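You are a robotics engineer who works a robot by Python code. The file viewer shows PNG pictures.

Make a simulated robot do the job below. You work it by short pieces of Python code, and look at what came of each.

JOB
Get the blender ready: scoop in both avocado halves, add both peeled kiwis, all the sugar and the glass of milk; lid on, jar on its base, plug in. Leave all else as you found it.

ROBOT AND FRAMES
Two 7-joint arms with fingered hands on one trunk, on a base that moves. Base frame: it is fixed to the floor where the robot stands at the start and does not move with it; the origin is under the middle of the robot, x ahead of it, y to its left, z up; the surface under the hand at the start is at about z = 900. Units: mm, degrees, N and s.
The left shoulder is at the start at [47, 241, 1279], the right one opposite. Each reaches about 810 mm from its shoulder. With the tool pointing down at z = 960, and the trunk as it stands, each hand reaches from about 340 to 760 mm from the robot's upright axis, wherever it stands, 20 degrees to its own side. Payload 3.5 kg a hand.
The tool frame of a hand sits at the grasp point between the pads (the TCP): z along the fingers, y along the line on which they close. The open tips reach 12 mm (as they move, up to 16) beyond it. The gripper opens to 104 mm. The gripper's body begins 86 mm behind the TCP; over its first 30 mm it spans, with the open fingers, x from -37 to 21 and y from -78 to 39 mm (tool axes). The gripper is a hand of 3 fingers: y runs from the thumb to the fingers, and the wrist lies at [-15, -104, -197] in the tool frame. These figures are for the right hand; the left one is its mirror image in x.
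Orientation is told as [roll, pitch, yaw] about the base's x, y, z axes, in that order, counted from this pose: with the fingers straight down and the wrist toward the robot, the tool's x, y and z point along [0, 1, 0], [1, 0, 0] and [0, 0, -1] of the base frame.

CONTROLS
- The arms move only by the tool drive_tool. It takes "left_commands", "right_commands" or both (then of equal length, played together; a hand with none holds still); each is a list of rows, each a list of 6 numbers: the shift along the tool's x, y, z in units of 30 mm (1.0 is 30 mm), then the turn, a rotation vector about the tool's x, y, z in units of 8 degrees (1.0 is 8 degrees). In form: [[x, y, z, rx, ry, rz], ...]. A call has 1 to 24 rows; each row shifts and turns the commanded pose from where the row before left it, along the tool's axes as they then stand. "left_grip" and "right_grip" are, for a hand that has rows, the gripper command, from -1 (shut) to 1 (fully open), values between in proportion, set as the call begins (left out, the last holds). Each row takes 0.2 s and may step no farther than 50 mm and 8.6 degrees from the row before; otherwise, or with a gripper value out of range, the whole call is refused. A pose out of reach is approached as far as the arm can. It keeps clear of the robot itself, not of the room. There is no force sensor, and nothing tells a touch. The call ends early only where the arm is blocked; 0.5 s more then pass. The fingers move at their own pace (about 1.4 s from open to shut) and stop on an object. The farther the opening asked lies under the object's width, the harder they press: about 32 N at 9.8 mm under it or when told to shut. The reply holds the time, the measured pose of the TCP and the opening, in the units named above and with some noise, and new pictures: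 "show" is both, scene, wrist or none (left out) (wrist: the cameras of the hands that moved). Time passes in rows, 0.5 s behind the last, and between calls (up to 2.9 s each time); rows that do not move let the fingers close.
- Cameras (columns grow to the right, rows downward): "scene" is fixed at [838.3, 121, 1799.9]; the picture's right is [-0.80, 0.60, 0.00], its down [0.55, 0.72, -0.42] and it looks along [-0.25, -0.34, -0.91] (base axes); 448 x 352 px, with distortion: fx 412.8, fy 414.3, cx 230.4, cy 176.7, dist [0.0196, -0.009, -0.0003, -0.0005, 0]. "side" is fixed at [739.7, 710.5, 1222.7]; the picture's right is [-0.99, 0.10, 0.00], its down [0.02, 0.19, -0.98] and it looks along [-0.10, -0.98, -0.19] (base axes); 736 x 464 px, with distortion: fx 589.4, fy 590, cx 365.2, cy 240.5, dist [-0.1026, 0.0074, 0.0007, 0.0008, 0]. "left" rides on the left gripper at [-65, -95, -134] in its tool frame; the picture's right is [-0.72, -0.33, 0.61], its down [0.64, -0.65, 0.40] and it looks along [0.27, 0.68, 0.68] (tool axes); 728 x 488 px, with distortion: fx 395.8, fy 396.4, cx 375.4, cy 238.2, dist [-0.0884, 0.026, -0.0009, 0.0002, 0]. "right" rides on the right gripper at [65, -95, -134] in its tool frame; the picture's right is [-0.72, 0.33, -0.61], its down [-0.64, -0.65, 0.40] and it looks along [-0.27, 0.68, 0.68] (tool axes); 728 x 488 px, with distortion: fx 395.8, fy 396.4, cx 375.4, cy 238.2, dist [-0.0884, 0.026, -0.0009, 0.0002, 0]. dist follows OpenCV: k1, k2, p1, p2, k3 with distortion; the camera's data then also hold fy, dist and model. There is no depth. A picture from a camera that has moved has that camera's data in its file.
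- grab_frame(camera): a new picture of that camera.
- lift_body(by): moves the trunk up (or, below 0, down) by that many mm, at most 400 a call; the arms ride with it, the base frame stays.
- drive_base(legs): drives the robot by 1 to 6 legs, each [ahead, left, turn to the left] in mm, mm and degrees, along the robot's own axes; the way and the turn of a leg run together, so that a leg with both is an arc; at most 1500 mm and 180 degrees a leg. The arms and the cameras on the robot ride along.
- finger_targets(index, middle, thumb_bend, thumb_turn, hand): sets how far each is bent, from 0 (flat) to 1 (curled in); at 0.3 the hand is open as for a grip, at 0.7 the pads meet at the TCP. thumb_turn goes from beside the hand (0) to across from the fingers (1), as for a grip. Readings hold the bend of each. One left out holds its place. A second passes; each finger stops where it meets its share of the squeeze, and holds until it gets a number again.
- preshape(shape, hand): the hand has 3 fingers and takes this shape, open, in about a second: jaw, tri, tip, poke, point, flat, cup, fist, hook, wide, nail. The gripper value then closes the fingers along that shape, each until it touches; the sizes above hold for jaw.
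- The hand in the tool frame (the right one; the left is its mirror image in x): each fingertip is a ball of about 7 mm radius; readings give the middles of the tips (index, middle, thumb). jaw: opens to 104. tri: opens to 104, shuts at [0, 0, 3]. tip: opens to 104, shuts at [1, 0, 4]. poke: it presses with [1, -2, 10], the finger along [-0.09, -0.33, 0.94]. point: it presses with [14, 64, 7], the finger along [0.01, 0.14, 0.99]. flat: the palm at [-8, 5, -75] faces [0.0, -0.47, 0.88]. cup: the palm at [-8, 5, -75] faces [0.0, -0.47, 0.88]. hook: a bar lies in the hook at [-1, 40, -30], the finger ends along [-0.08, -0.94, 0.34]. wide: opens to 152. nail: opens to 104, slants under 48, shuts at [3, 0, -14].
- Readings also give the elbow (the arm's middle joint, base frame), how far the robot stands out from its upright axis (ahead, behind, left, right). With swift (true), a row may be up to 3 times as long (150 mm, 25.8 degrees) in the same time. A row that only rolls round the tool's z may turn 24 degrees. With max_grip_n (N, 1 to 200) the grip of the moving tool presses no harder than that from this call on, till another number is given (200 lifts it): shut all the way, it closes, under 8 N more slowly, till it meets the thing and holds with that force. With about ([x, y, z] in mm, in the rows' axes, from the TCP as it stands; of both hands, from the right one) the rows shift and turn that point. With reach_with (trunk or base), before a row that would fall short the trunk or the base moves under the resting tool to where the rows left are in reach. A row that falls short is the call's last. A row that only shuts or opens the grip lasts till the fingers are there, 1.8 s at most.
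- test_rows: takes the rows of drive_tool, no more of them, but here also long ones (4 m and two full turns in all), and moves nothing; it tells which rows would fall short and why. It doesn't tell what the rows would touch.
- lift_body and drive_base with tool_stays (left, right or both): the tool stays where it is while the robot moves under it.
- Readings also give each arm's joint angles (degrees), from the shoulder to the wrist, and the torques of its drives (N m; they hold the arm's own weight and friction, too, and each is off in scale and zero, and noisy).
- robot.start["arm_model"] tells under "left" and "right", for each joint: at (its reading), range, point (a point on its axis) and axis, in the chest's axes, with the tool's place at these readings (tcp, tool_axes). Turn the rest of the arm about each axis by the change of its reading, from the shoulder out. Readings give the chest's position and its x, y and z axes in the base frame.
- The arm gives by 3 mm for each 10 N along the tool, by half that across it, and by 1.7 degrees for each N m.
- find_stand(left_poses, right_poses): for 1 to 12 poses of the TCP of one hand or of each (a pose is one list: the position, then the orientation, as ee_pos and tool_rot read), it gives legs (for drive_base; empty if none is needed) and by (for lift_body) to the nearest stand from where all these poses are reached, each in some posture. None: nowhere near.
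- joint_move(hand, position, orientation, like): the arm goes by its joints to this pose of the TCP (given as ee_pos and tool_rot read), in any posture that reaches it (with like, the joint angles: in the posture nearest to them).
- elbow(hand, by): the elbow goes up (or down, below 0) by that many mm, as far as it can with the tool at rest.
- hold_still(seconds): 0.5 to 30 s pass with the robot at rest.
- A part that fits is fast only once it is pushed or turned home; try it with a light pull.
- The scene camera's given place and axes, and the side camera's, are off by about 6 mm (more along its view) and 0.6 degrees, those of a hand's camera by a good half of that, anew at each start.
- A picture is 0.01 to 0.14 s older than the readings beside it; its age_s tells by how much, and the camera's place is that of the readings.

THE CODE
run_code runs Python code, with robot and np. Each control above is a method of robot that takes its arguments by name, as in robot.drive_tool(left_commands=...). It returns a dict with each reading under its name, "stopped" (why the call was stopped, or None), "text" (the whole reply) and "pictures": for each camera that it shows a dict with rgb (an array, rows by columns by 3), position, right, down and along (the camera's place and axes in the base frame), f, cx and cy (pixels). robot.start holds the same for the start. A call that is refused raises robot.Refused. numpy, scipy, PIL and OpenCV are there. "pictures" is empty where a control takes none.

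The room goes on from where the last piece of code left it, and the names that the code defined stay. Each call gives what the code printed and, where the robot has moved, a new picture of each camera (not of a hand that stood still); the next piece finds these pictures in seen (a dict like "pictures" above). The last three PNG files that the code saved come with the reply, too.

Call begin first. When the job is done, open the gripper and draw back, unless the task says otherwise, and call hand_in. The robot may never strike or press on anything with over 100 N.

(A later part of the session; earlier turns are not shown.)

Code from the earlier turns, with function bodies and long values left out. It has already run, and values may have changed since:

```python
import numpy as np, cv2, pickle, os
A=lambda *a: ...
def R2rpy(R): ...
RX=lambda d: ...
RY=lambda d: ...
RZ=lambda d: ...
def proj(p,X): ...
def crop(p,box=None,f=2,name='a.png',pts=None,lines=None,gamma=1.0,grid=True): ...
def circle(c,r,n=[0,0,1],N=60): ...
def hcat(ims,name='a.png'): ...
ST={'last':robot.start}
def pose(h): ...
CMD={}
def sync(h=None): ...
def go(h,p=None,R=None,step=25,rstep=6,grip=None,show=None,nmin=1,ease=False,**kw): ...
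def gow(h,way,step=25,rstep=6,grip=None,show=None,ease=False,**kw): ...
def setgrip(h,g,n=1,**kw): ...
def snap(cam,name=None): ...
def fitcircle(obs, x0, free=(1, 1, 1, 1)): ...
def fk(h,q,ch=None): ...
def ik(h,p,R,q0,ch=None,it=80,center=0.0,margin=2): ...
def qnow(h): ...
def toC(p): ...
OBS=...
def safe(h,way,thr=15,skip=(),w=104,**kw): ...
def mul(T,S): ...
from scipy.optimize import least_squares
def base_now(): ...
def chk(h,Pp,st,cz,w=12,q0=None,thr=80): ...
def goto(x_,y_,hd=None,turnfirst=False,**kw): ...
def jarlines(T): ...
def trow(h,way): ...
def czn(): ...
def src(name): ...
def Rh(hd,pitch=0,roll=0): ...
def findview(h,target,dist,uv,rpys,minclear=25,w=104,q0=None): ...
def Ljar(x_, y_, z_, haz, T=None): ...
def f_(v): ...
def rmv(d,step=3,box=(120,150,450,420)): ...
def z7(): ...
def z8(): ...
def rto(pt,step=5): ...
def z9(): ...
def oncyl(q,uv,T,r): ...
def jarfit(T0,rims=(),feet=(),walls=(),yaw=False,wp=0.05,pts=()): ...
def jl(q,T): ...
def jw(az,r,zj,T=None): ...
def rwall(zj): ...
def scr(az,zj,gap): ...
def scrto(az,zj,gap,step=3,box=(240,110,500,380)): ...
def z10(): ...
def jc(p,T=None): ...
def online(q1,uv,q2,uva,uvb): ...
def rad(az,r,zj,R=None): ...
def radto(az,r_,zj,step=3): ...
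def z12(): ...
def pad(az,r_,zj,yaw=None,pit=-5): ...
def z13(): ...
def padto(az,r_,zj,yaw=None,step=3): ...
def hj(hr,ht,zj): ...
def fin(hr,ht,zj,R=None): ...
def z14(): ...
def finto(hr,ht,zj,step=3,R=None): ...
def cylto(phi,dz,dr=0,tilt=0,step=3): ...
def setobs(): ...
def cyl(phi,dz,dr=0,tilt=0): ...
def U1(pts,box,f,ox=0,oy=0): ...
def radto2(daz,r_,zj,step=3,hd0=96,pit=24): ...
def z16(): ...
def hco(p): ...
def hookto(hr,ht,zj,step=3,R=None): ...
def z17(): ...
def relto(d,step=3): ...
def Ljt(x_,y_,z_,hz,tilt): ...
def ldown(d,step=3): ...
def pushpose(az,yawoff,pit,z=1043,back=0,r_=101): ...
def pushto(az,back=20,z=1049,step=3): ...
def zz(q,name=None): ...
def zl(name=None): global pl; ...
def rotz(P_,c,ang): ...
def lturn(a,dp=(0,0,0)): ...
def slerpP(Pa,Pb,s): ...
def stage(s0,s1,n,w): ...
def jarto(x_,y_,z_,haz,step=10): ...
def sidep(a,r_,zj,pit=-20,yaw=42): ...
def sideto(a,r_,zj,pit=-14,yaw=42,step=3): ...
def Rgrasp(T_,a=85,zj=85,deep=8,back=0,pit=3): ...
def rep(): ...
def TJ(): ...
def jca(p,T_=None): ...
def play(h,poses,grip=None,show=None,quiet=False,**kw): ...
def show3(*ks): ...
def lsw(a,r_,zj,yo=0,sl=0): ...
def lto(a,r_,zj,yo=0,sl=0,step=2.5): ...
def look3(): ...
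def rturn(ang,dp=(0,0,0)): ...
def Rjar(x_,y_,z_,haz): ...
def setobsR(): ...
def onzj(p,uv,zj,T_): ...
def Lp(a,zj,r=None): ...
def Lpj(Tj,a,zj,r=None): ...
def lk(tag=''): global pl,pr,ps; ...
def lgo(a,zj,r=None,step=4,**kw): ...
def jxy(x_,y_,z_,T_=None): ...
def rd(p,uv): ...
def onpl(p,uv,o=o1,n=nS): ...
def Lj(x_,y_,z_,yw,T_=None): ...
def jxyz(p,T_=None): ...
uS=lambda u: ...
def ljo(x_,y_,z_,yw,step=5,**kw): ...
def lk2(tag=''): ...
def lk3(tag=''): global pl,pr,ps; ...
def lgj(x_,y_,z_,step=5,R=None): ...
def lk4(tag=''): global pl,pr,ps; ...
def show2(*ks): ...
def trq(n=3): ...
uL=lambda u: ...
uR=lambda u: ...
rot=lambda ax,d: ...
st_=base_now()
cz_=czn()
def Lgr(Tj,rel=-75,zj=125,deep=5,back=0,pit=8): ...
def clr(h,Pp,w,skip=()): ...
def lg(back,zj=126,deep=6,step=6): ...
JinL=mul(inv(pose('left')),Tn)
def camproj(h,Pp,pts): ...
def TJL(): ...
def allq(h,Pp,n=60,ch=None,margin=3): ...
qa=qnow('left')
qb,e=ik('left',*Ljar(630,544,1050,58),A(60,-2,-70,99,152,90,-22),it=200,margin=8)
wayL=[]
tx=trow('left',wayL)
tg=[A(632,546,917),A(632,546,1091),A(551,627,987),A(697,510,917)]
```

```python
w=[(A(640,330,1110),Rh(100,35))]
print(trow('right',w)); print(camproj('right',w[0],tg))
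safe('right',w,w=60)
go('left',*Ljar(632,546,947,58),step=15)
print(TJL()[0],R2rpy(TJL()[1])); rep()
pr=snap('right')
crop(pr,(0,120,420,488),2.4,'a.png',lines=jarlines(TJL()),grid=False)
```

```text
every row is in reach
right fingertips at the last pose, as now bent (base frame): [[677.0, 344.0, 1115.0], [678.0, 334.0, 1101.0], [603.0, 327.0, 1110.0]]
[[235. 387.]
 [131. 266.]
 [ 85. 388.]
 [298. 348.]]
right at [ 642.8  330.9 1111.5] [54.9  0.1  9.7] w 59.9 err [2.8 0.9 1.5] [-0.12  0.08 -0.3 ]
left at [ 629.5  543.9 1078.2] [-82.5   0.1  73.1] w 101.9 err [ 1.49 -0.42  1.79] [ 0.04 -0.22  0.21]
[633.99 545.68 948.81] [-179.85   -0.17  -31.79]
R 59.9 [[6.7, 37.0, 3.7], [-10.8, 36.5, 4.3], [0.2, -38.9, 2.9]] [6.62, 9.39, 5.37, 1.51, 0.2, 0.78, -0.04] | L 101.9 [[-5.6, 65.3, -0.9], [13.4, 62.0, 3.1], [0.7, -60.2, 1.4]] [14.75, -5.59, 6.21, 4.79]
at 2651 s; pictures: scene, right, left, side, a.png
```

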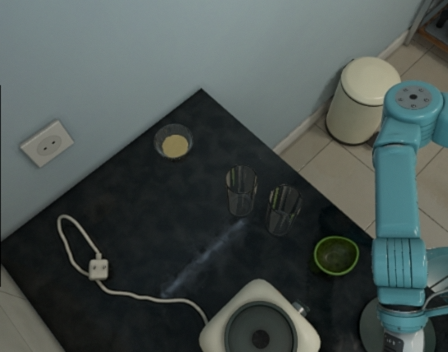

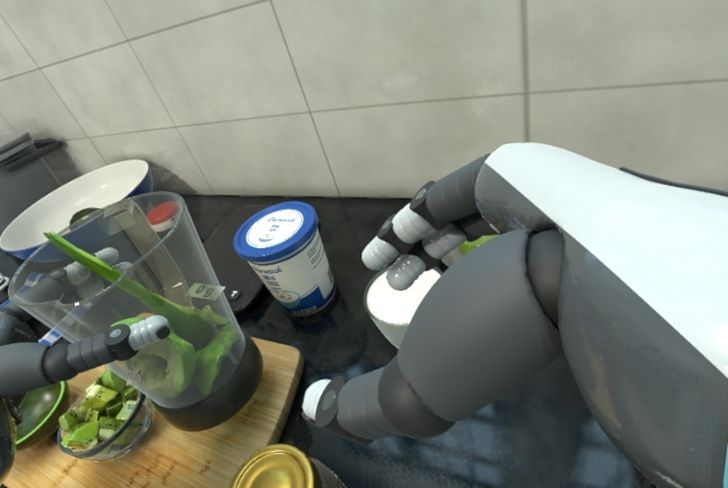

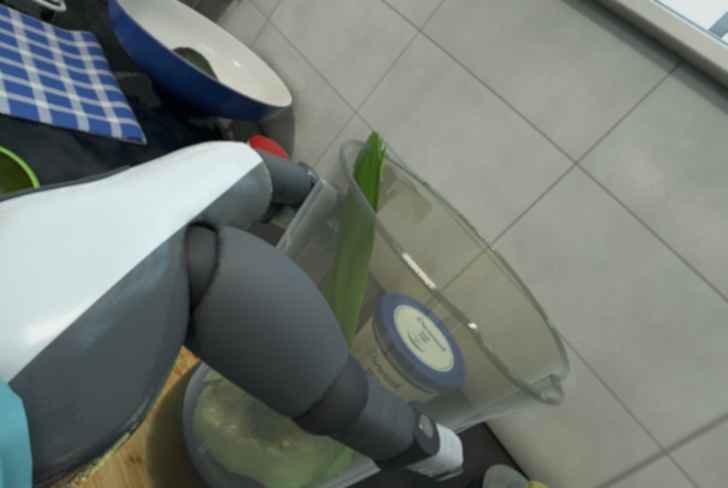

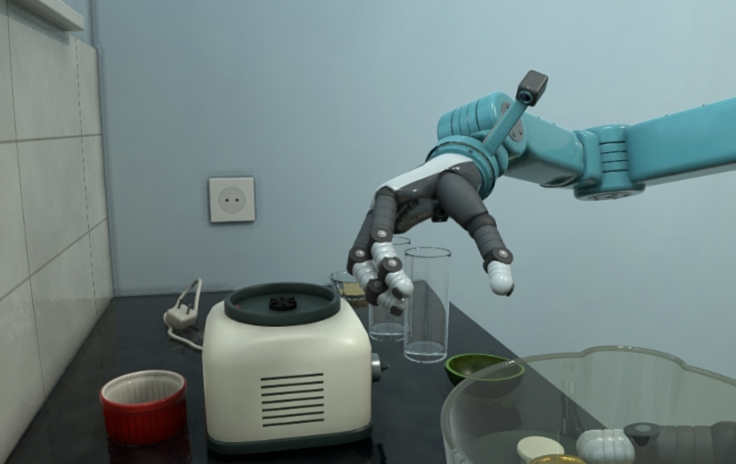

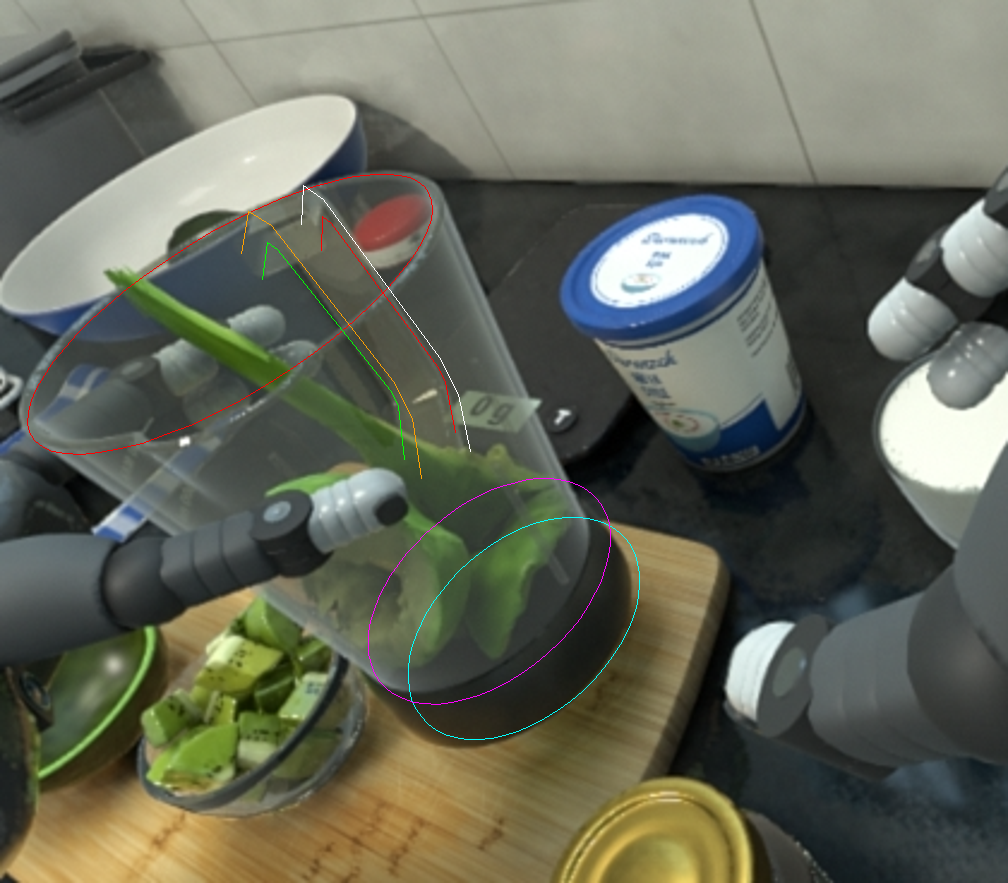

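```python
go('left',*Ljar(631,546,926,58),step=8)
print(TJL()[0],ST['last']['left_joint torques'])
for z_ in (922,919,917,915,913):
    go('left',*Ljar(631,546,z_,58),step=8)
    tq=ST['last']['left_joint torques']; print(z_,TJL()[0].round(1),tq)
    if tq[0]<10.5: break
rep()
pr=snap('right')
crop(pr,(0,120,420,488),2.4,'a.png',lines=jarlines(TJL()),grid=False)
```

```text
left at [ 627.6  542.7 1054.8] [-82.4   0.1  73.1] w 101.9 err [ 0.59 -1.62 -0.61] [ 0.07 -0.13  0.21]
[631.87 544.54 925.4 ] [14.47, -5.63, 5.59, 5.43, -2.25, -0.31, 0.01]
left at [ 627.5  543.6 1051.8] [-82.5   0.1  73.1] w 101.9 err [ 0.49 -0.72  0.39] [ 0.04 -0.22  0.21]
922 [632.  545.4 922.4] [14.5, -5.71, 5.68, 4.97, -2.33, -0.42, 0.1]
left at [ 626.1  543.8 1049.4] [-82.5   0.1  73.1] w 101.9 err [-0.91 -0.52  0.99] [ 0.04 -0.22  0.21]
919 [630.6 545.6 920. ] [14.18, -5.16, 5.52, 5.22, -2.36, -0.33, 0.1]
left at [ 625.6  542.9 1047.2] [-82.5   0.   73.1] w 101.9 err [-1.41 -1.42  0.79] [ 0.13 -0.25  0.21]
917 [630.2 544.9 917.8] [13.55, -5.64, 5.56, 4.8, -2.12, -0.22, 0.06]
left at [ 625.7  542.8 1045.6] [-82.7   0.   73. ] w 101.8 err [-1.31 -1.52  1.19] [ 0.07 -0.44  0.11]
915 [630.7 544.7 916.2] [12.29, -4.0, 5.02, 4.08, -1.35, -0.03, -0.11]
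left at [ 625.6  543.2 1043.6] [-82.6  -0.1  73.1] w 101.9 err [-1.41 -1.12  1.19] [ 0.2  -0.38  0.21]
913 [630.4 545.3 914.2] [11.03, -3.43, 4.12, 2.98, -0.79, -0.13, -0.08]
R 59.9 [[6.7, 37.0, 3.7], [-10.8, 36.5, 4.3], [0.2, -38.9, 2.9]] [7.14, 9.38, 5.36, 1.54, 0.18, 0.76, 0.03] | L 101.9 [[-6.3, 65.0, -1.0], [12.3, 62.2, 3.1], [0.5, -59.4, 1.1]] [11.03, -3.43, 4.12, 2.98]
at 2654 s; pictures: scene, left, side, a.png
```

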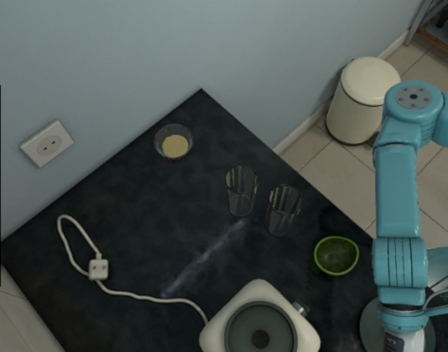

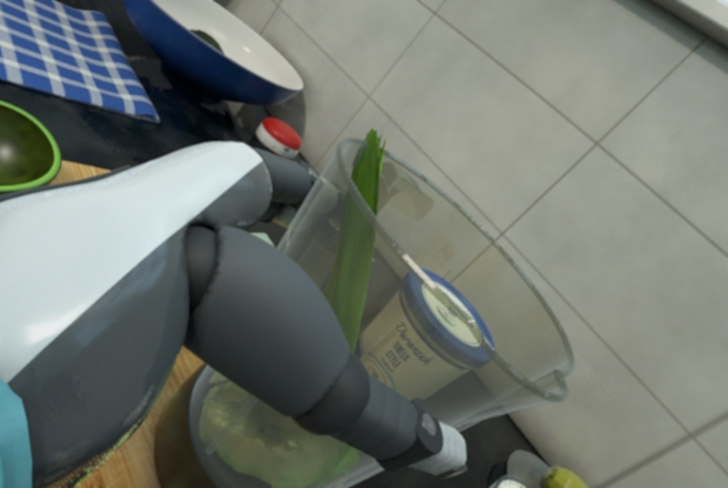

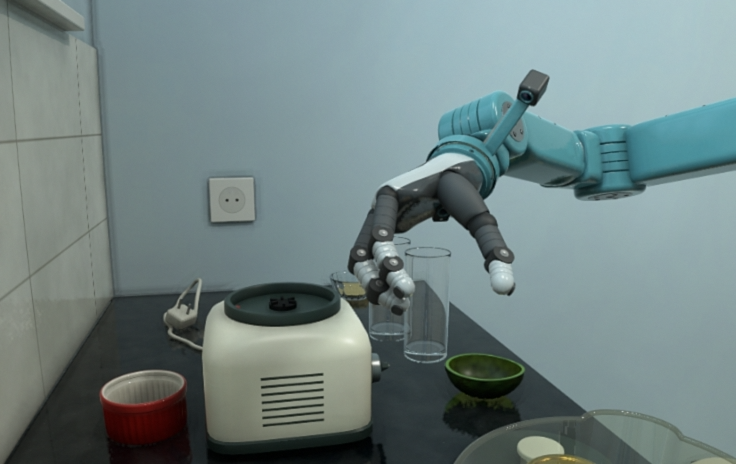

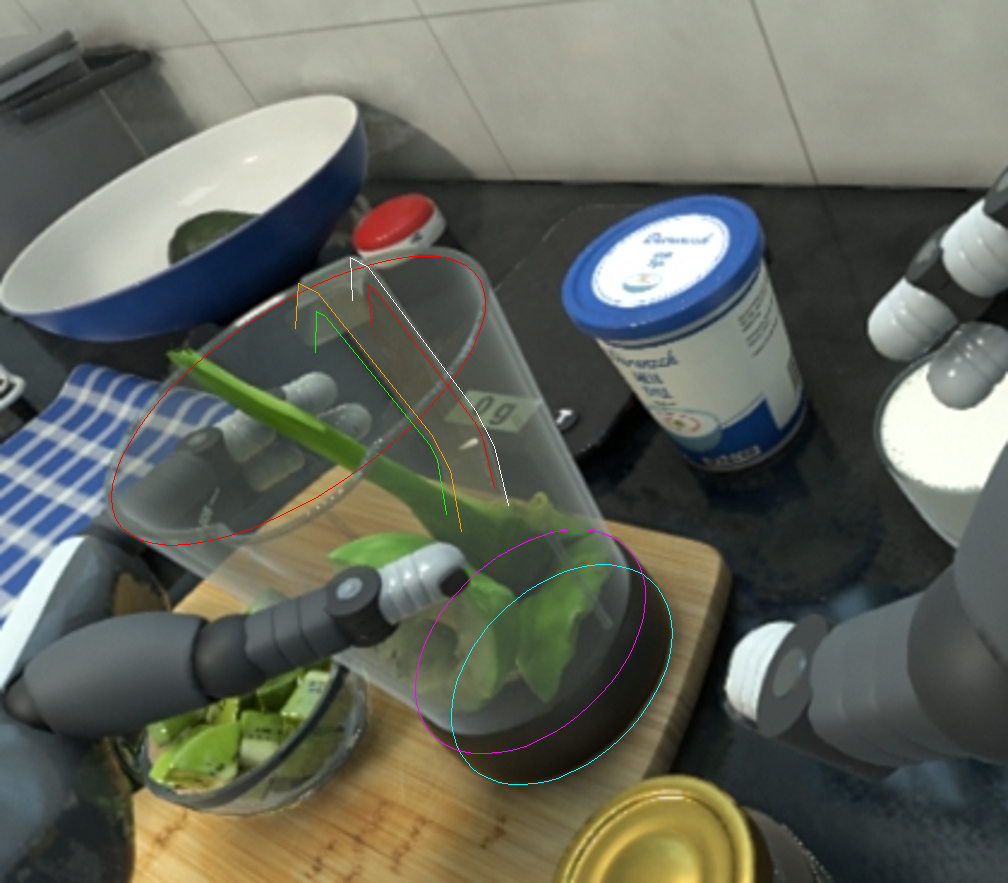

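```python
setgrip('left',-1,n=3,max_grip_n=12); rep()
setgrip('left',-1,n=3,max_grip_n=4); rep()
setgrip('left',1,n=6); rep()
pr=snap('right'); pl=snap('left')
TJ1=(A(631,545,917),RZ(58-180))
crop(pr,(0,120,420,488),2.4,'a.png',lines=jarlines(TJ1),grid=False)
crop(pl,(120,80,640,488),2,'b.png',lines=jarlines(TJ1),grid=False)
```

```text
left at [ 625.6  542.7 1043.6] [-82.5  -0.1  73.1] w 111.4 err [-1.41 -1.62  1.19] [ 0.23 -0.28  0.21]
R 59.9 [[6.7, 37.0, 3.7], [-10.8, 36.5, 4.3], [0.2, -38.9, 2.9]] [7.49, 9.71, 5.38, 1.49, 0.24, 0.82, 0.0] | L 111.4 [[-6.3, 65.0, -1.0], [11.4, 62.5, 3.3], [-0.4, -59.0, 1.1]] [10.7, -4.26, 3.86, 2.76]
left at [ 626.1  544.4 1041.9] [-82.4   0.   73.1] w 114.6 err [-0.91  0.08 -0.51] [ 0.16 -0.16  0.21]
R 59.9 [[6.7, 37.0, 3.7], [-10.8, 36.5, 4.3], [0.2, -38.9, 2.9]] [7.29, 9.69, 5.62, 1.64, 0.27, 0.76, 0.0] | L 114.6 [[-7.1, 64.5, -2.2], [11.4, 62.5, 3.3], [-1.0, -61.4, 0.1]] [10.33, -4.78, 3.31, 4.18]
left at [ 626.3  543.5 1042. ] [-82.5   0.1  73. ] w 151.4 err [-0.71 -0.82 -0.41] [ 0.04 -0.22  0.11]
R 59.9 [[6.7, 37.0, 3.7], [-10.8, 36.5, 4.3], [0.2, -38.9, 2.9]] [6.99, 9.56, 5.16, 1.37, 0.21, 0.78, -0.02] | L 151.4 [[-6.7, 82.9, -14.3], [9.4, 82.8, -12.2], [-0.1, -83.6, -15.0]] [11.37, -3.72, 4.15, 3.49]
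at 2659 s; pictures: scene, left, side, a.png, b.png
```

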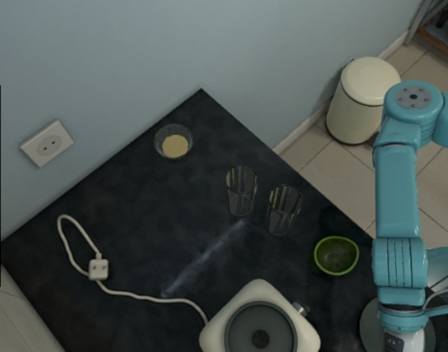

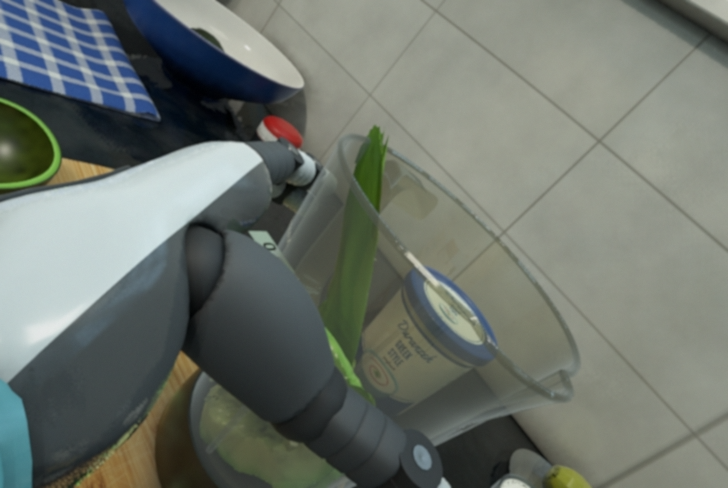

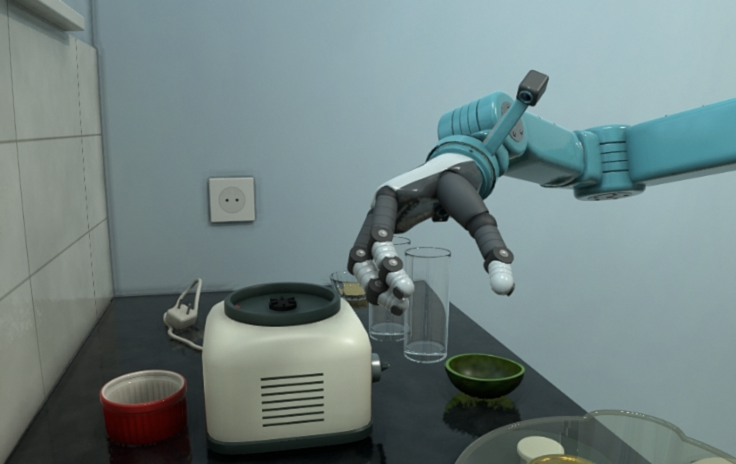

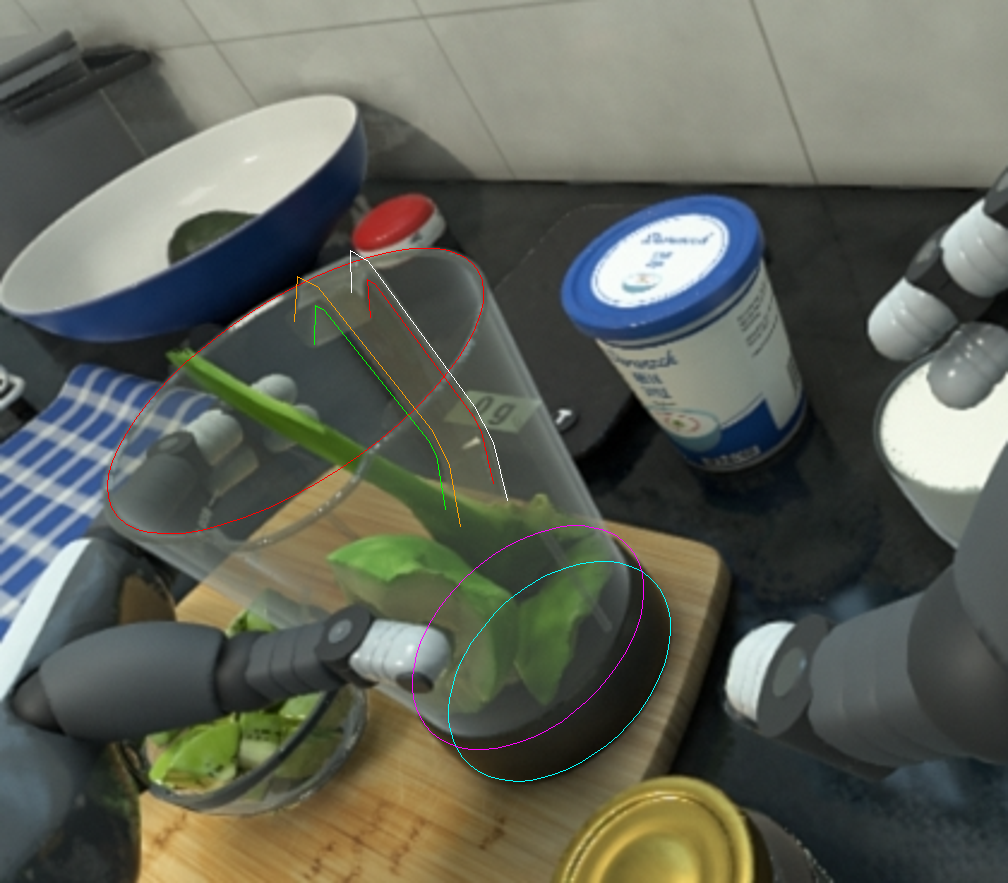

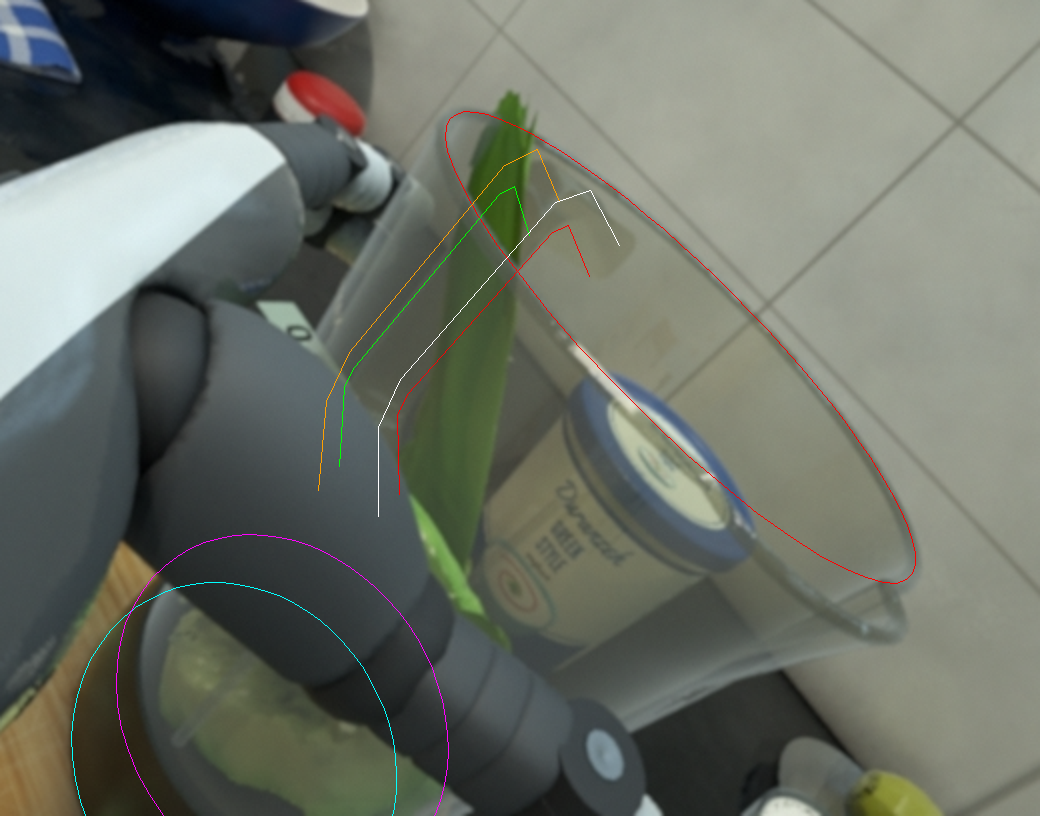

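```python
def jset(Tj):
    hz=-Tj[1][:,0]; OBS['jar']=(Tj[0][0],Tj[0][1],64,Tj[0][2]+183); OBS['jarh']=(Tj[0][0]+100*hz[0],Tj[0][1]+100*hz[1],14,Tj[0][2]+165)
jset(TJ1); PL1=CMD['left']
p0,R0_=CMD['left']
wl=[(p0-R0_[:,2]*60,R0_),(p0-R0_[:,2]*115+A(0,20,10),R0_),(p0-R0_[:,2]*115+A(0,40,120),R0_)]
tx=trow('left',wl); print(tx)
if 'every row' in tx: gow('left',wl,step=15)
print(qnow('left').round())
vs=findview('right',A(928,370,925),[300,360],(260,200),[R2rpy(Rh(hd,pt)) for hd in (40,55,70) for pt in (45,60,75)],w=60)
```

```text
every row is in reach
left fingertips at the last pose, as now bent (base frame): [[530.0, 700.0, 1186.0], [529.0, 700.0, 1170.0], [480.0, 541.0, 1180.0]]
left at [ 519.1  616.6 1175.3] [-82.4   0.1  72.9] w 151.4 err [ 1.   -1.3  -2.52] [ 0.07 -0.13  0.01]
[ 44.  11. -62. 131. 146.  96. -43.]
0 [ 767.  403. 1051.] [ 15.   0. -50.] 360 [72, 25, -52, 77, 20, -105, 101] 47 -32 -49
1 [736. 320. 983.] [ 45.   0. -35.] 360 [24, 47, -21, 108, 14, -62, 104] 29 7 -33
2 [ 747.  336. 1020.] [ 30.   0. -35.] 360 [47, 47, -36, 103, 23, -82, 98] 38 -3 -43
3 [ 764.  360. 1051.] [ 15.   0. -35.] 360 [66, 38, -48, 88, 27, -97, 88] 52 -17 -49
4 [ 811.  317. 1005.] [ 15.   0. -20.] 300 [62, 42, -45, 76, 35, -74, 67] 26 -2 -49
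5 [ 772.  318. 1051.] [ 15.   0. -20.] 360 [63, 47, -43, 90, 37, -84, 71] 66 -2 -49
at 2663 s; pictures: scene, left, side
```

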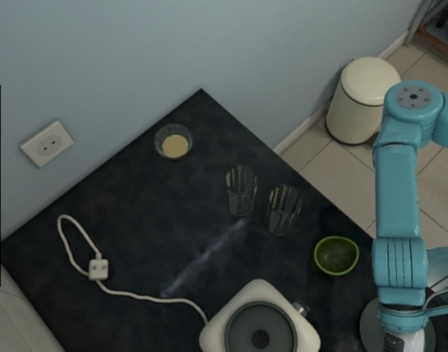

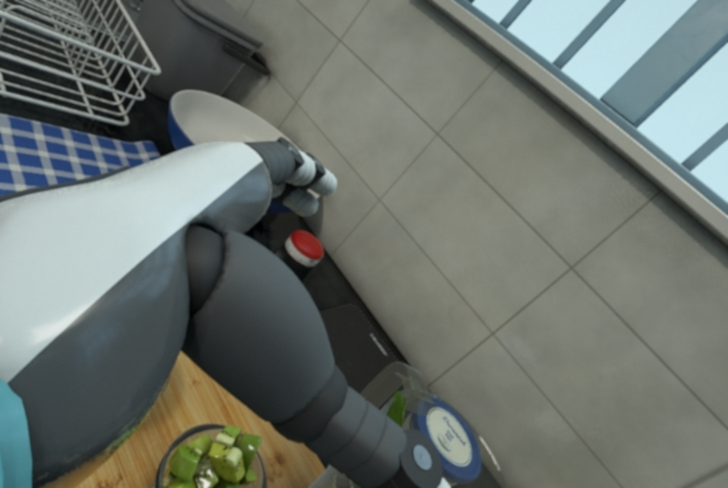

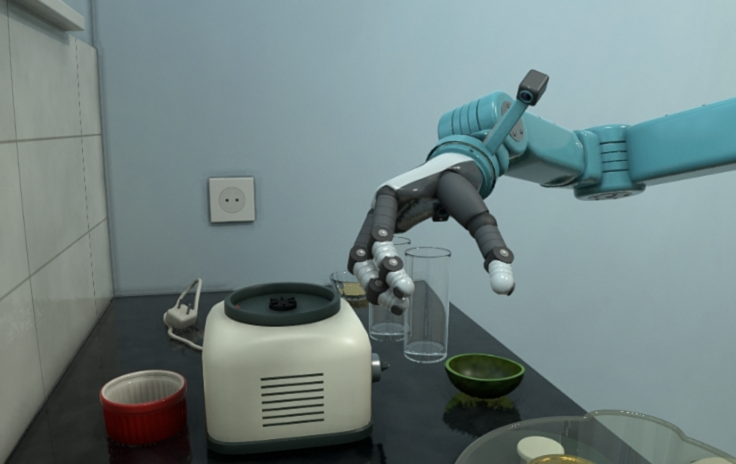

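```python
KP=[]
Pv=vs[5][0]
safe('right',[(A(700,320,1120),Rh(85,55)),(Pv[0]+A(0,0,15),Pv[1])],w=60); KP.append(snap('right'))
Pv=vs[0][0]
safe('right',[(Pv[0]+A(20,0,10),Pv[1])],w=60); KP.append(snap('right'))
for i,p_ in enumerate(KP):
    c_=proj(p_,A(928,370,925)); print(c_)
    bx=(int(c_[0])-110,int(c_[1])-90,int(c_[0])+110,int(c_[1])+90); print(bx)
    crop(p_,bx,4.5,'ab'[i]+'.png')
```

```text
right at [ 772.8  316.8 1064.8] [ 15.    0.2 -20.1] w 59.9 err [ 0.92 -1.24 -0.9 ] [ 0.07  0.19 -0.1 ]
right at [ 789.7  403.4 1061.6] [ 15.1   0.1 -50.3] w 59.9 err [2.88 0.34 0.9 ] [ 0.14 -0.01 -0.3 ]
[[254.45 212.64]]
Traceback (most recent call last):
  File "code709", line 8, in <module>
    bx=(int(c_[0])-110,int(c_[1])-90,int(c_[0])+110,int(c_[1])+90); print(bx)
        ~~~^^^^^^^
TypeError: only length-1 arrays can be converted to Python scalars
at 2668 s; pictures: scene, right, side
```

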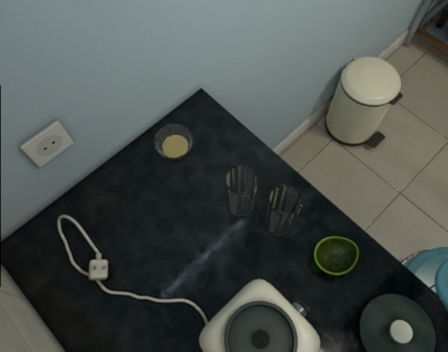

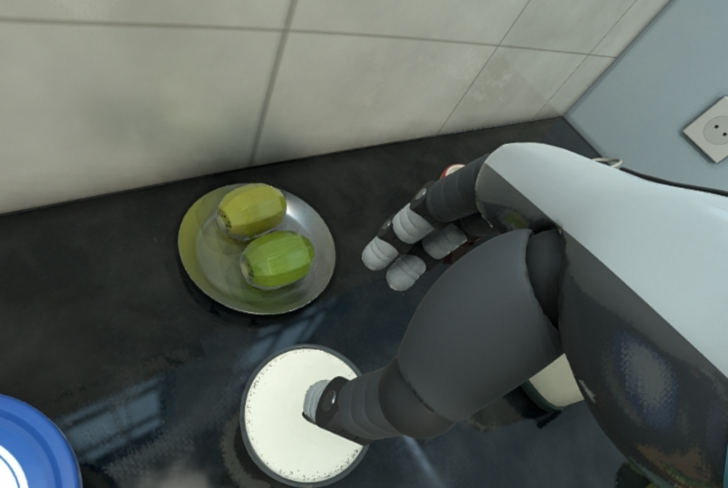

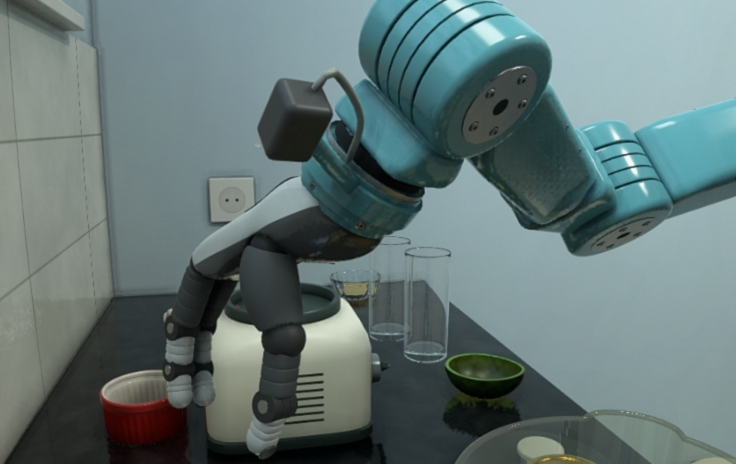

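```python
def around(p_,P_,hw=110,hh_=90):
    c_=np.ravel(proj(p_,A(P_))); return (int(c_[0])-hw,int(c_[1])-hh_,int(c_[0])+hw,int(c_[1])+hh_)
BX=[around(p_,(928,370,915)) for p_ in KP]; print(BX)
for i,p_ in enumerate(KP): crop(p_,BX[i],4.5,'ab'[i]+'.png')
print(src('crop')); print(src('fitcircle'))
```

```text
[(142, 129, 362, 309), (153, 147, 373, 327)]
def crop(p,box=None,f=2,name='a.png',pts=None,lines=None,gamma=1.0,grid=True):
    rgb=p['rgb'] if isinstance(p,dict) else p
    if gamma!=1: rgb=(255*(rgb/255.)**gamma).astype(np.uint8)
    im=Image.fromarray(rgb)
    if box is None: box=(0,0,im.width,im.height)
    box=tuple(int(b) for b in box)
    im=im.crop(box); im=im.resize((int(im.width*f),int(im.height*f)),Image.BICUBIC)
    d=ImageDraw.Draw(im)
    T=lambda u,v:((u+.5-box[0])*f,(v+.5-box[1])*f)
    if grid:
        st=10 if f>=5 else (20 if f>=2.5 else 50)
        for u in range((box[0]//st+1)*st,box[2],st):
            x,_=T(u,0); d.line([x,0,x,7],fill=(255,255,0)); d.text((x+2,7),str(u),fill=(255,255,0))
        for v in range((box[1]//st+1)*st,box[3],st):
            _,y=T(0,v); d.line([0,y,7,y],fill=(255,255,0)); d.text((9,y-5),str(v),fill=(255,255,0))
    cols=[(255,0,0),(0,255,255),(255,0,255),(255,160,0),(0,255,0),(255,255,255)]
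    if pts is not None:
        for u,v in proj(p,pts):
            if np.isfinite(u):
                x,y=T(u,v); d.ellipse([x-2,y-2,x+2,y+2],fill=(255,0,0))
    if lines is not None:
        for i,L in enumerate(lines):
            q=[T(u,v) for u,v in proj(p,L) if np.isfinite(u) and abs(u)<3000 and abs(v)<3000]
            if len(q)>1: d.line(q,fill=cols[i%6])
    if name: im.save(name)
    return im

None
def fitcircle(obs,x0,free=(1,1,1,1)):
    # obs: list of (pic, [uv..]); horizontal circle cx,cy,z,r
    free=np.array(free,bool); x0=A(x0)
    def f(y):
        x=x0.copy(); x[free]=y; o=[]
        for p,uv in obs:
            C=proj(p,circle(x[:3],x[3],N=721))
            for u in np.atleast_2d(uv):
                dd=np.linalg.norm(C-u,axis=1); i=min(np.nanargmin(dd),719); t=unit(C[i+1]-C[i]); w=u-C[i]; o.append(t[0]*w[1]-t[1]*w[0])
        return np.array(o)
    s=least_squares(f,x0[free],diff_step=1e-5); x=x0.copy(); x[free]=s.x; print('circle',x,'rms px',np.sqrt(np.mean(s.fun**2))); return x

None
at 2668 s; pictures: a.png, b.png
```

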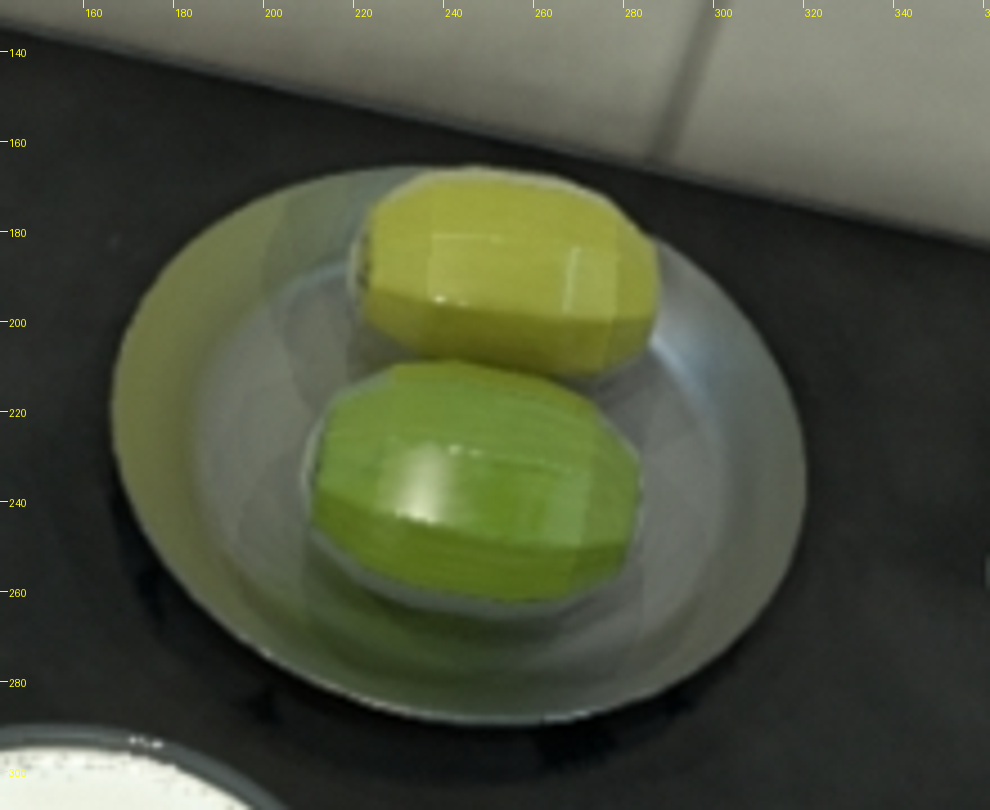

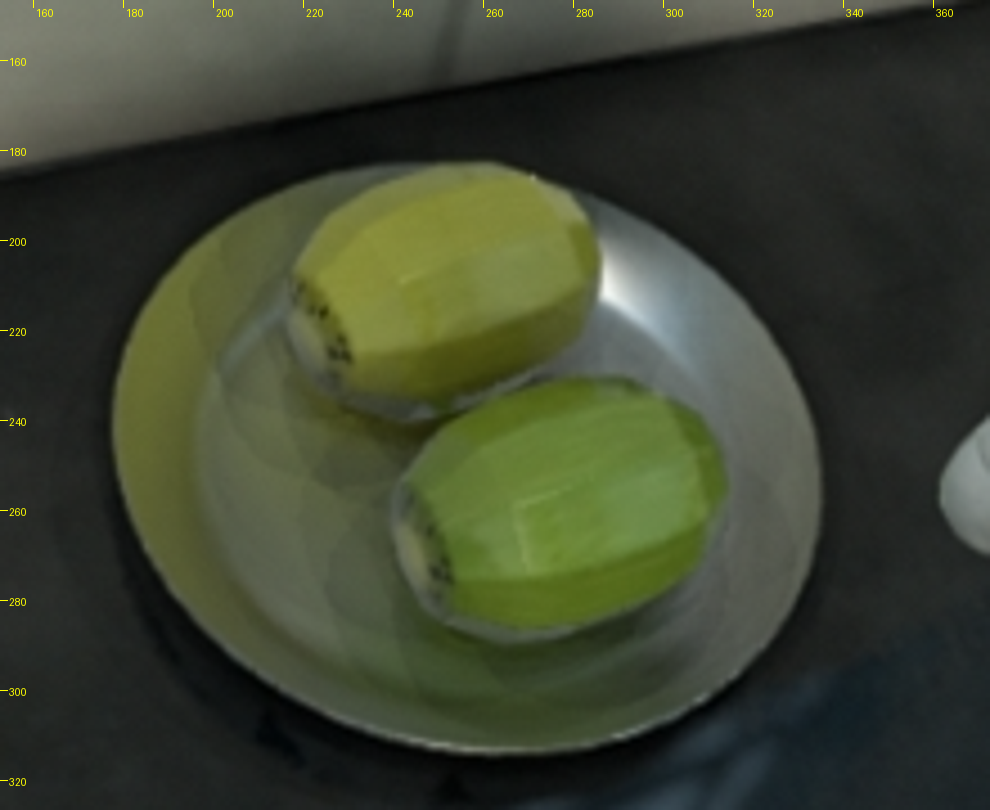

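```python
from scipy.spatial import ConvexHull
def barrel(x_,n=9,m=28):
    c_=x_[:3]; d_=RZ(x_[3])@A(1,0,0); e1=RZ(x_[3])@A(0,1,0); e2=A(0,0,1); R_,L_,re=x_[4:7]
    out=[]
    for s in np.linspace(-1,1,n):
        r_=np.sqrt(R_**2-(R_**2-re**2)*s*s); th=np.linspace(0,2*np.pi,m)
        out.append(c_+d_*s*L_/2+r_*(np.cos(th)[:,None]*e1+np.sin(th)[:,None]*e2))
    return out
def hulld(p_,pts,uv):
    q=proj(p_,pts); eq=ConvexHull(q).equations
    return (uv@eq[:,:2].T+eq[:,2]).max(1)
def barfit(obs,x0):
    f=lambda x_: np.concatenate([hulld(p_,np.vstack(barrel(x_)),uv) for p_,uv in obs])
    s=least_squares(f,A(x0),diff_step=1e-4); print(s.x.round(1),'rms',np.sqrt(np.mean(s.fun**2)).round(2)); return s.x
g0=[(310,480),(325,410),(395,363),(455,360),(520,375),(590,400),(638,470),(640,510),(630,555),(550,600),(500,600),(430,590),(360,560),(312,520)]
y0=[(352,270),(368,210),(430,172),(500,168),(580,183),(630,222),(657,250),(660,300),(645,345),(590,375),(430,350),(375,320)]
g1=[(393,510),(410,470),(480,412),(560,380),(620,375),(690,405),(725,460),(722,510),(700,560),(620,615),(540,628),(480,622),(440,600),(405,560)]
y1=[(290,315),(297,265),(340,215),(410,172),(490,163),(560,190),(597,230),(602,270),(580,335),(500,378),(420,403),(360,395),(320,370)]
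KG=barfit([(KP[0],U1(g0,BX[0],4.5)),(KP[1],U1(g1,BX[1],4.5))],[902,369,928,95,22,60,10])
KY=barfit([(KP[0],U1(y0,BX[0],4.5)),(KP[1],U1(y1,BX[1],4.5))],[956,373,928,95,22,60,10])
p0_=[(112,410),(140,290),(220,205),(350,167),(720,275),(790,385),(806,480),(770,600),(660,695),(500,724),(340,690),(200,590)]
p1_=[(113,420),(150,295),(250,200),(380,163),(660,230),(770,340),(822,490),(780,630),(660,730),(510,757),(340,720),(180,590)]
PLT=fitcircle([(KP[0],U1(p0_,BX[0],4.5)),(KP[1],U1(p1_,BX[1],4.5))],[925,368,915,66])
hcat([crop(KP[i],BX[i],4,None,lines=barrel(KG,5)+barrel(KY,5)+[circle(PLT[:3],PLT[3])],grid=False) for i in (0,1)],'a.png')
```

```text
[897.6 370.7 930.3  94.8  22.1  57.4  10.3] rms 0.71
[949.7 375.2 930.1 100.2  21.7  59.2   8.5] rms 0.83
circle [923.93 372.92 916.44  68.08] rms px 1.026136337600317
at 2668 s; pictures: a.png
```

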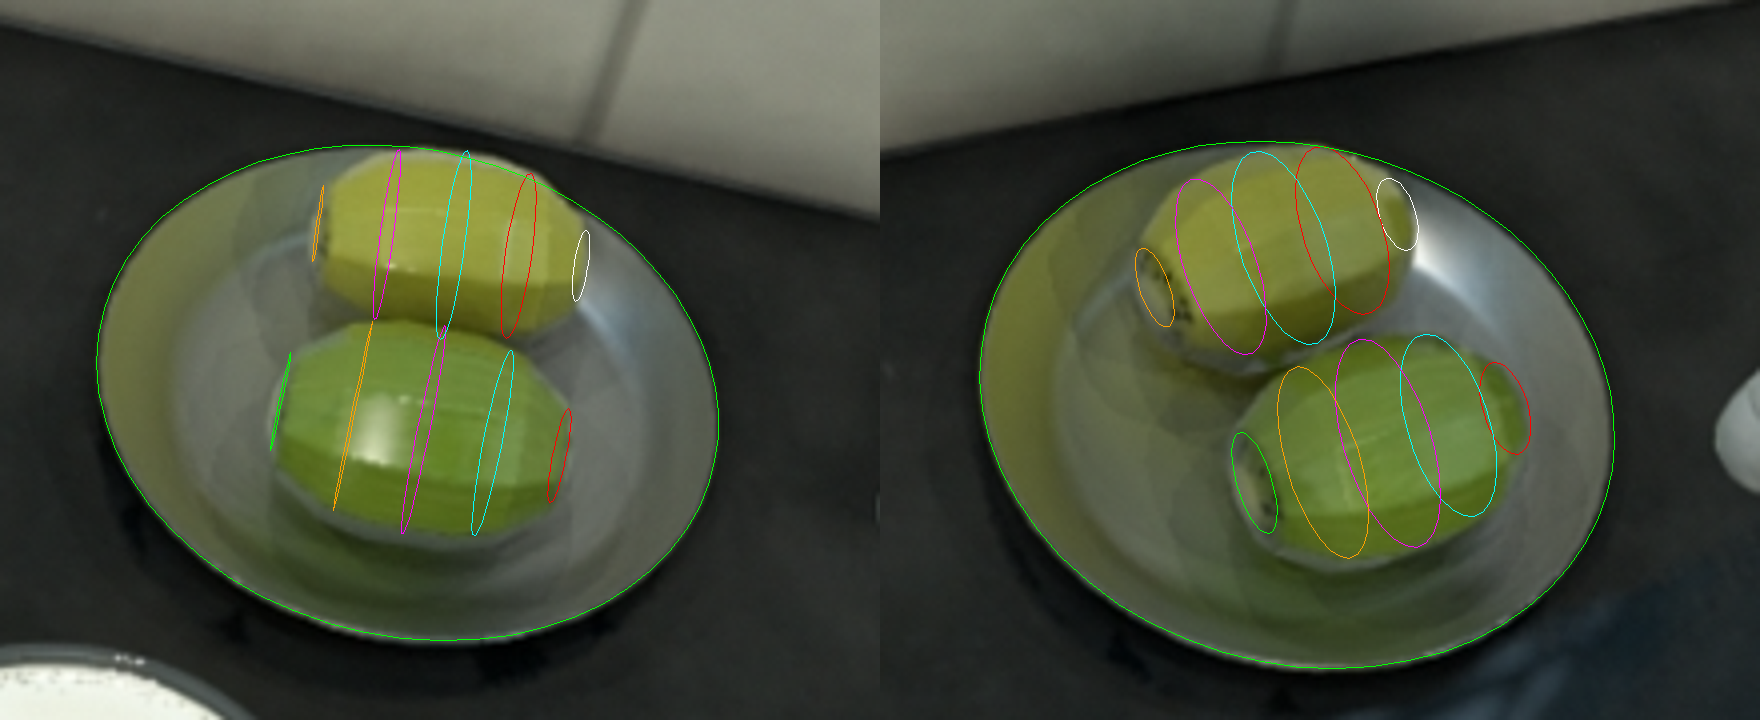

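```python
def Rdn(yaw,lean=0,side=0):  # right/left tool pointing down; tool y toward azimuth yaw; fingers lean toward that azimuth by lean
    return RZ(yaw)@RY(-lean)@RX(side)@np.c_[A(0,1,0),A(1,0,0),A(0,0,-1)]
print(R2rpy(Rdn(5,15)), Rdn(5,15)[:,2])
cands={'g':(A(900,371,923),Rdn(5,12)),'y':(A(952,375,923),Rdn(10,12)),'gup':(A(900,371,1120),Rdn(5,12)),'jar':(A(631,540,1085),Rdn(10,10)),'jarup':(A(631,540,1150),Rdn(10,10)),'milk':(A(778,402,952),Rh(62,20))}
for stx in [(110,480,50),(115,440,40),(120,400,40),(120,400,30),(115,440,55),(125,360,35)]:
    print(stx,round(toC(A(stx[0],stx[1],0))[0]))
    for k,Pp in cands.items(): print('   ',k,chk('right',Pp,stx,1256,w=54,q0=A(70,20,-75,70,20,-70,50),thr=35))
```

```text
[ -0. -15.   5.] [ 0.26  0.02 -0.97]
(110, 480, 50) 166
    g ([41, 91, -68, 88, 29, -34, 89], 0.0, {'counter': (5, 'hand11'), 'milk': (12, 'hand9'), 'plate': (-38, 'hand8')})
    y ([47, 83, -68, 69, 47, -25, 60], 0.1, {'wallB': (15, 'hand6'), 'counter': (5, 'hand11'), 'milk': (32, 'hand12'), 'plate': (-45, 'hand11')})
    gup ([61, 101, -55, 96, 59, -56, 54], 0.1, {})
    jar ([76, 76, -65, 142, 49, -108, 96], 20.7, {'jar': (-32, 'hand11')})
    jarup ([114, 77, -89, 142, 63, -109, 96], 11.7, {'jar': (33, 'hand11')})
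    milk ([138, 145, -145, 112, -2, -15, 131], 10.7, {'counter': (34, 'hand8'), 'honey': (25, 'hand0'), 'milk': (-23, 'hand8')})
(115, 440, 40) 167
    g ([52, 68, -63, 81, 30, -48, 71], 0.0, {'counter': (5, 'hand11'), 'milk': (12, 'hand9'), 'plate': (-38, 'hand8')})
    y ([59, 61, -64, 61, 42, -37, 50], 0.0, {'wallB': (15, 'hand6'), 'counter': (5, 'hand11'), 'milk': (32, 'hand12'), 'plate': (-45, 'hand11')})
    gup ([71, 73, -53, 90, 46, -71, 50], 0.0, {})
    jar ([79, 52, -70, 134, 39, -112, 95], 0.2, {'jar': (-32, 'hand11')})
    jarup ([96, 53, -75, 132, 53, -113, 96], 0.0, {'jar': (33, 'hand11')})
    milk ([-21, 56, -1, 111, -32, -34, 169], 0.0, {'counter': (34, 'hand8'), 'honey': (25, 'hand0'), 'milk': (-23, 'hand8')})
(120, 400, 40) 167
    g ([54, 63, -62, 81, 27, -52, 71], 0.0, {'counter': (5, 'hand11'), 'milk': (12, 'hand9'), 'plate': (-38, 'hand8')})
    y ([60, 56, -63, 61, 37, -41, 53], 0.2, {'wallB': (15, 'hand6'), 'counter': (5, 'hand11'), 'milk': (32, 'hand12'), 'plate': (-45, 'hand11')})
    gup ([73, 68, -54, 89, 43, -75, 53], 0.0, {})
    jar ([83, 44, -74, 127, 39, -113, 97], 0.0, {'jar': (-32, 'hand11')})
    jarup ([99, 45, -79, 126, 53, -113, 98], 0.0, {'jar': (33, 'hand11')})
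    milk ([-10, 58, -14, 111, -32, -41, 169], 0.1, {'counter': (34, 'hand8'), 'honey': (25, 'hand0'), 'milk': (-23, 'hand8')})
(120, 400, 30) 167
    g ([62, 45, -64, 68, 26, -52, 62], 0.0, {'counter': (5, 'hand11'), 'milk': (12, 'hand9'), 'plate': (-38, 'hand8')})
    y ([69, 36, -65, 43, 39, -38, 41], 0.0, {'wallB': (15, 'hand6'), 'counter': (5, 'hand11'), 'milk': (32, 'hand12'), 'plate': (-45, 'hand11')})
    gup ([80, 48, -57, 78, 39, -75, 48], 0.1, {})
    jar ([76, 29, -67, 117, 30, -113, 84], 0.0, {'jar': (-32, 'hand11')})
    jarup ([92, 30, -73, 115, 45, -112, 89], 0.0, {'jar': (33, 'hand11')})
    milk ([12, 49, -29, 104, -25, -37, 155], 0.1, {'counter': (34, 'hand8'), 'honey': (25, 'hand0'), 'milk': (-23, 'hand8')})
(115, 440, 55) 167
    g ([39, 94, -70, 92, 26, -37, 98], 0.0, {'counter': (5, 'hand11'), 'milk': (12, 'hand9'), 'plate': (-38, 'hand8')})
    y ([43, 88, -68, 75, 40, -27, 75], 0.1, {'wallB': (15, 'hand6'), 'counter': (5, 'hand11'), 'milk': (32, 'hand12'), 'plate': (-45, 'hand11')})
    gup ([60, 106, -57, 100, 58, -56, 61], 0.0, {})
    jar ([107, 75, -99, 142, 53, -106, 106], 18.3, {'jar': (-32, 'hand11')})
    jarup ([134, 74, -112, 142, 65, -107, 104], 9.6, {'jar': (33, 'hand11')})
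    milk ([133, 145, -145, 116, -18, -20, 149], 13.1, {'counter': (34, 'hand8'), 'honey': (25, 'hand0'), 'milk': (-23, 'hand8')})
(125, 360, 35) 167
    g ([60, 48, -63, 73, 24, -56, 67], 0.0, {'counter': (5, 'hand11'), 'milk': (12, 'hand9'), 'plate': (-38, 'hand8')})
    y ([66, 41, -64, 51, 34, -43, 50], 0.2, {'wallB': (15, 'hand6'), 'counter': (5, 'hand11'), 'milk': (32, 'hand12'), 'plate': (-45, 'hand11')})
    gup ([78, 52, -56, 82, 37, -78, 52], 0.0, {})
    jar ([83, 30, -74, 115, 35, -112, 93], 0.2, {'jar': (-32, 'hand11')})
    jarup ([95, 30, -76, 113, 47, -113, 93], 0.0, {'jar': (33, 'hand11')})
    milk ([12, 52, -32, 107, -28, -45, 162], 0.0, {'counter': (34, 'hand8'), 'honey': (25, 'hand0'), 'milk': (-23, 'hand8')})
at 2668 s; pictures: none, as the robot has not moved
```

```python
safe('right',[(A(740,350,1170),Rdn(0,10))],w=60)
goto(120,400,30); sync('left'); sync('right')
st_=base_now(); cz_=czn(); print(st_,cz_,toC(A(st_[0],st_[1],0)),pose('left')[0],pose('right')[0])
vs=findview('right',A(631,545,1000),[300,340],(250,330),[R2rpy(Rdn(yw,ln,sd)) for yw in (0,30,60,90) for ln in (-30,-15,0) for sd in (0,)],w=60,q0=A(76,29,-67,117,30,-100,84))
vl=findview('left',A(631,545,1000),[300,340],(470,330),[R2rpy(Rdn(yw,ln,sd)) for yw in (0,-30,-60,-90) for ln in (-30,-15,0,15) for sd in (0,)],w=60)
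```

```text
right at [ 741.8  350.2 1170.8] [ -0.4 -10.1  -0.2] w 59.9 err [1.8 0.2 0.8] [-0.39 -0.1  -0.27]
base [119.6, 400.8, 29.8]
[119.6 400.8  29.8] 1255.5 [166.55 383.67   0.  ] [ 536.5  648.4 1176.5] [ 799.8  422.9 1170. ]
0 [ 682.  540. 1169.] [ 0. 30.  0.] 340 [97, 20, -63, 63, 72, -113, 68] 36 -121 -78
1 [ 636.  540. 1177.] [ 0. 15.  0.] 340 [100, 26, -69, 90, 71, -113, 87] 49 -49 -77
2 [ 590.  540. 1172.] [0. 0. 0.] 340 [107, 26, -81, 110, 69, -113, 105] 54 -24 -64
3 [ 678.  566. 1169.] [-0. 30. 30.] 340 [98, 13, -61, 53, 69, -109, 35] 36 -91 -78
4 [ 638.  543. 1177.] [-0. 15. 30.] 340 [92, 26, -57, 91, 66, -109, 54] 49 -19 -77
5 [ 598.  520. 1172.] [ 0.  0. 30.] 340 [87, 34, -56, 118, 59, -110, 68] 54 6 -64
6 [ 661.  586. 1169.] [ 0. 30. 60.] 340 [100, 8, -65, 48, 75, -105, 8] 36 -61 -78
7 [ 638.  547. 1177.] [-0. 15. 60.] 340 [93, 28, -60, 87, 76, -99, 24] 49 11 -77
8 [ 615.  507. 1172.] [ 0.  0. 60.] 340 [86, 45, -55, 114, 74, -88, 33] 54 36 -64
9 [ 636.  596. 1169.] [-0. 30. 90.] 340 [101, 7, -68, 52, 82, -105, -15] 36 -31 -78
10 [ 636.  550. 1177.] [-0. 15. 90.] 340 [95, 27, -62, 80, 88, -96, -7] 49 41 -77
11 [ 636.  504. 1172.] [ 0.  0. 90.] 340 [88, 45, -57, 99, 94, -81, -8] 54 66 -64
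0 [ 579.  558. 1162.] [  0.   0. -30.] 340 [143, -2, -134, 87, 156, -27, -12] 44 -2 -61
1 [ 544.  578. 1143.] [ -0. -15. -30.] 340 [145, 9, -139, 111, 155, 2, -17] 35 -10 -47
2 [ 593.  583. 1162.] [  0.   0. -60.] 340 [124, 3, -118, 66, 154, -53, -48] 44 -32 -61
3 [ 572.  617. 1143.] [ -0. -15. -60.] 340 [115, 21, -111, 81, 153, -43, -58] 35 -40 -47
at 2672 s; pictures: scene, right, left, side
```

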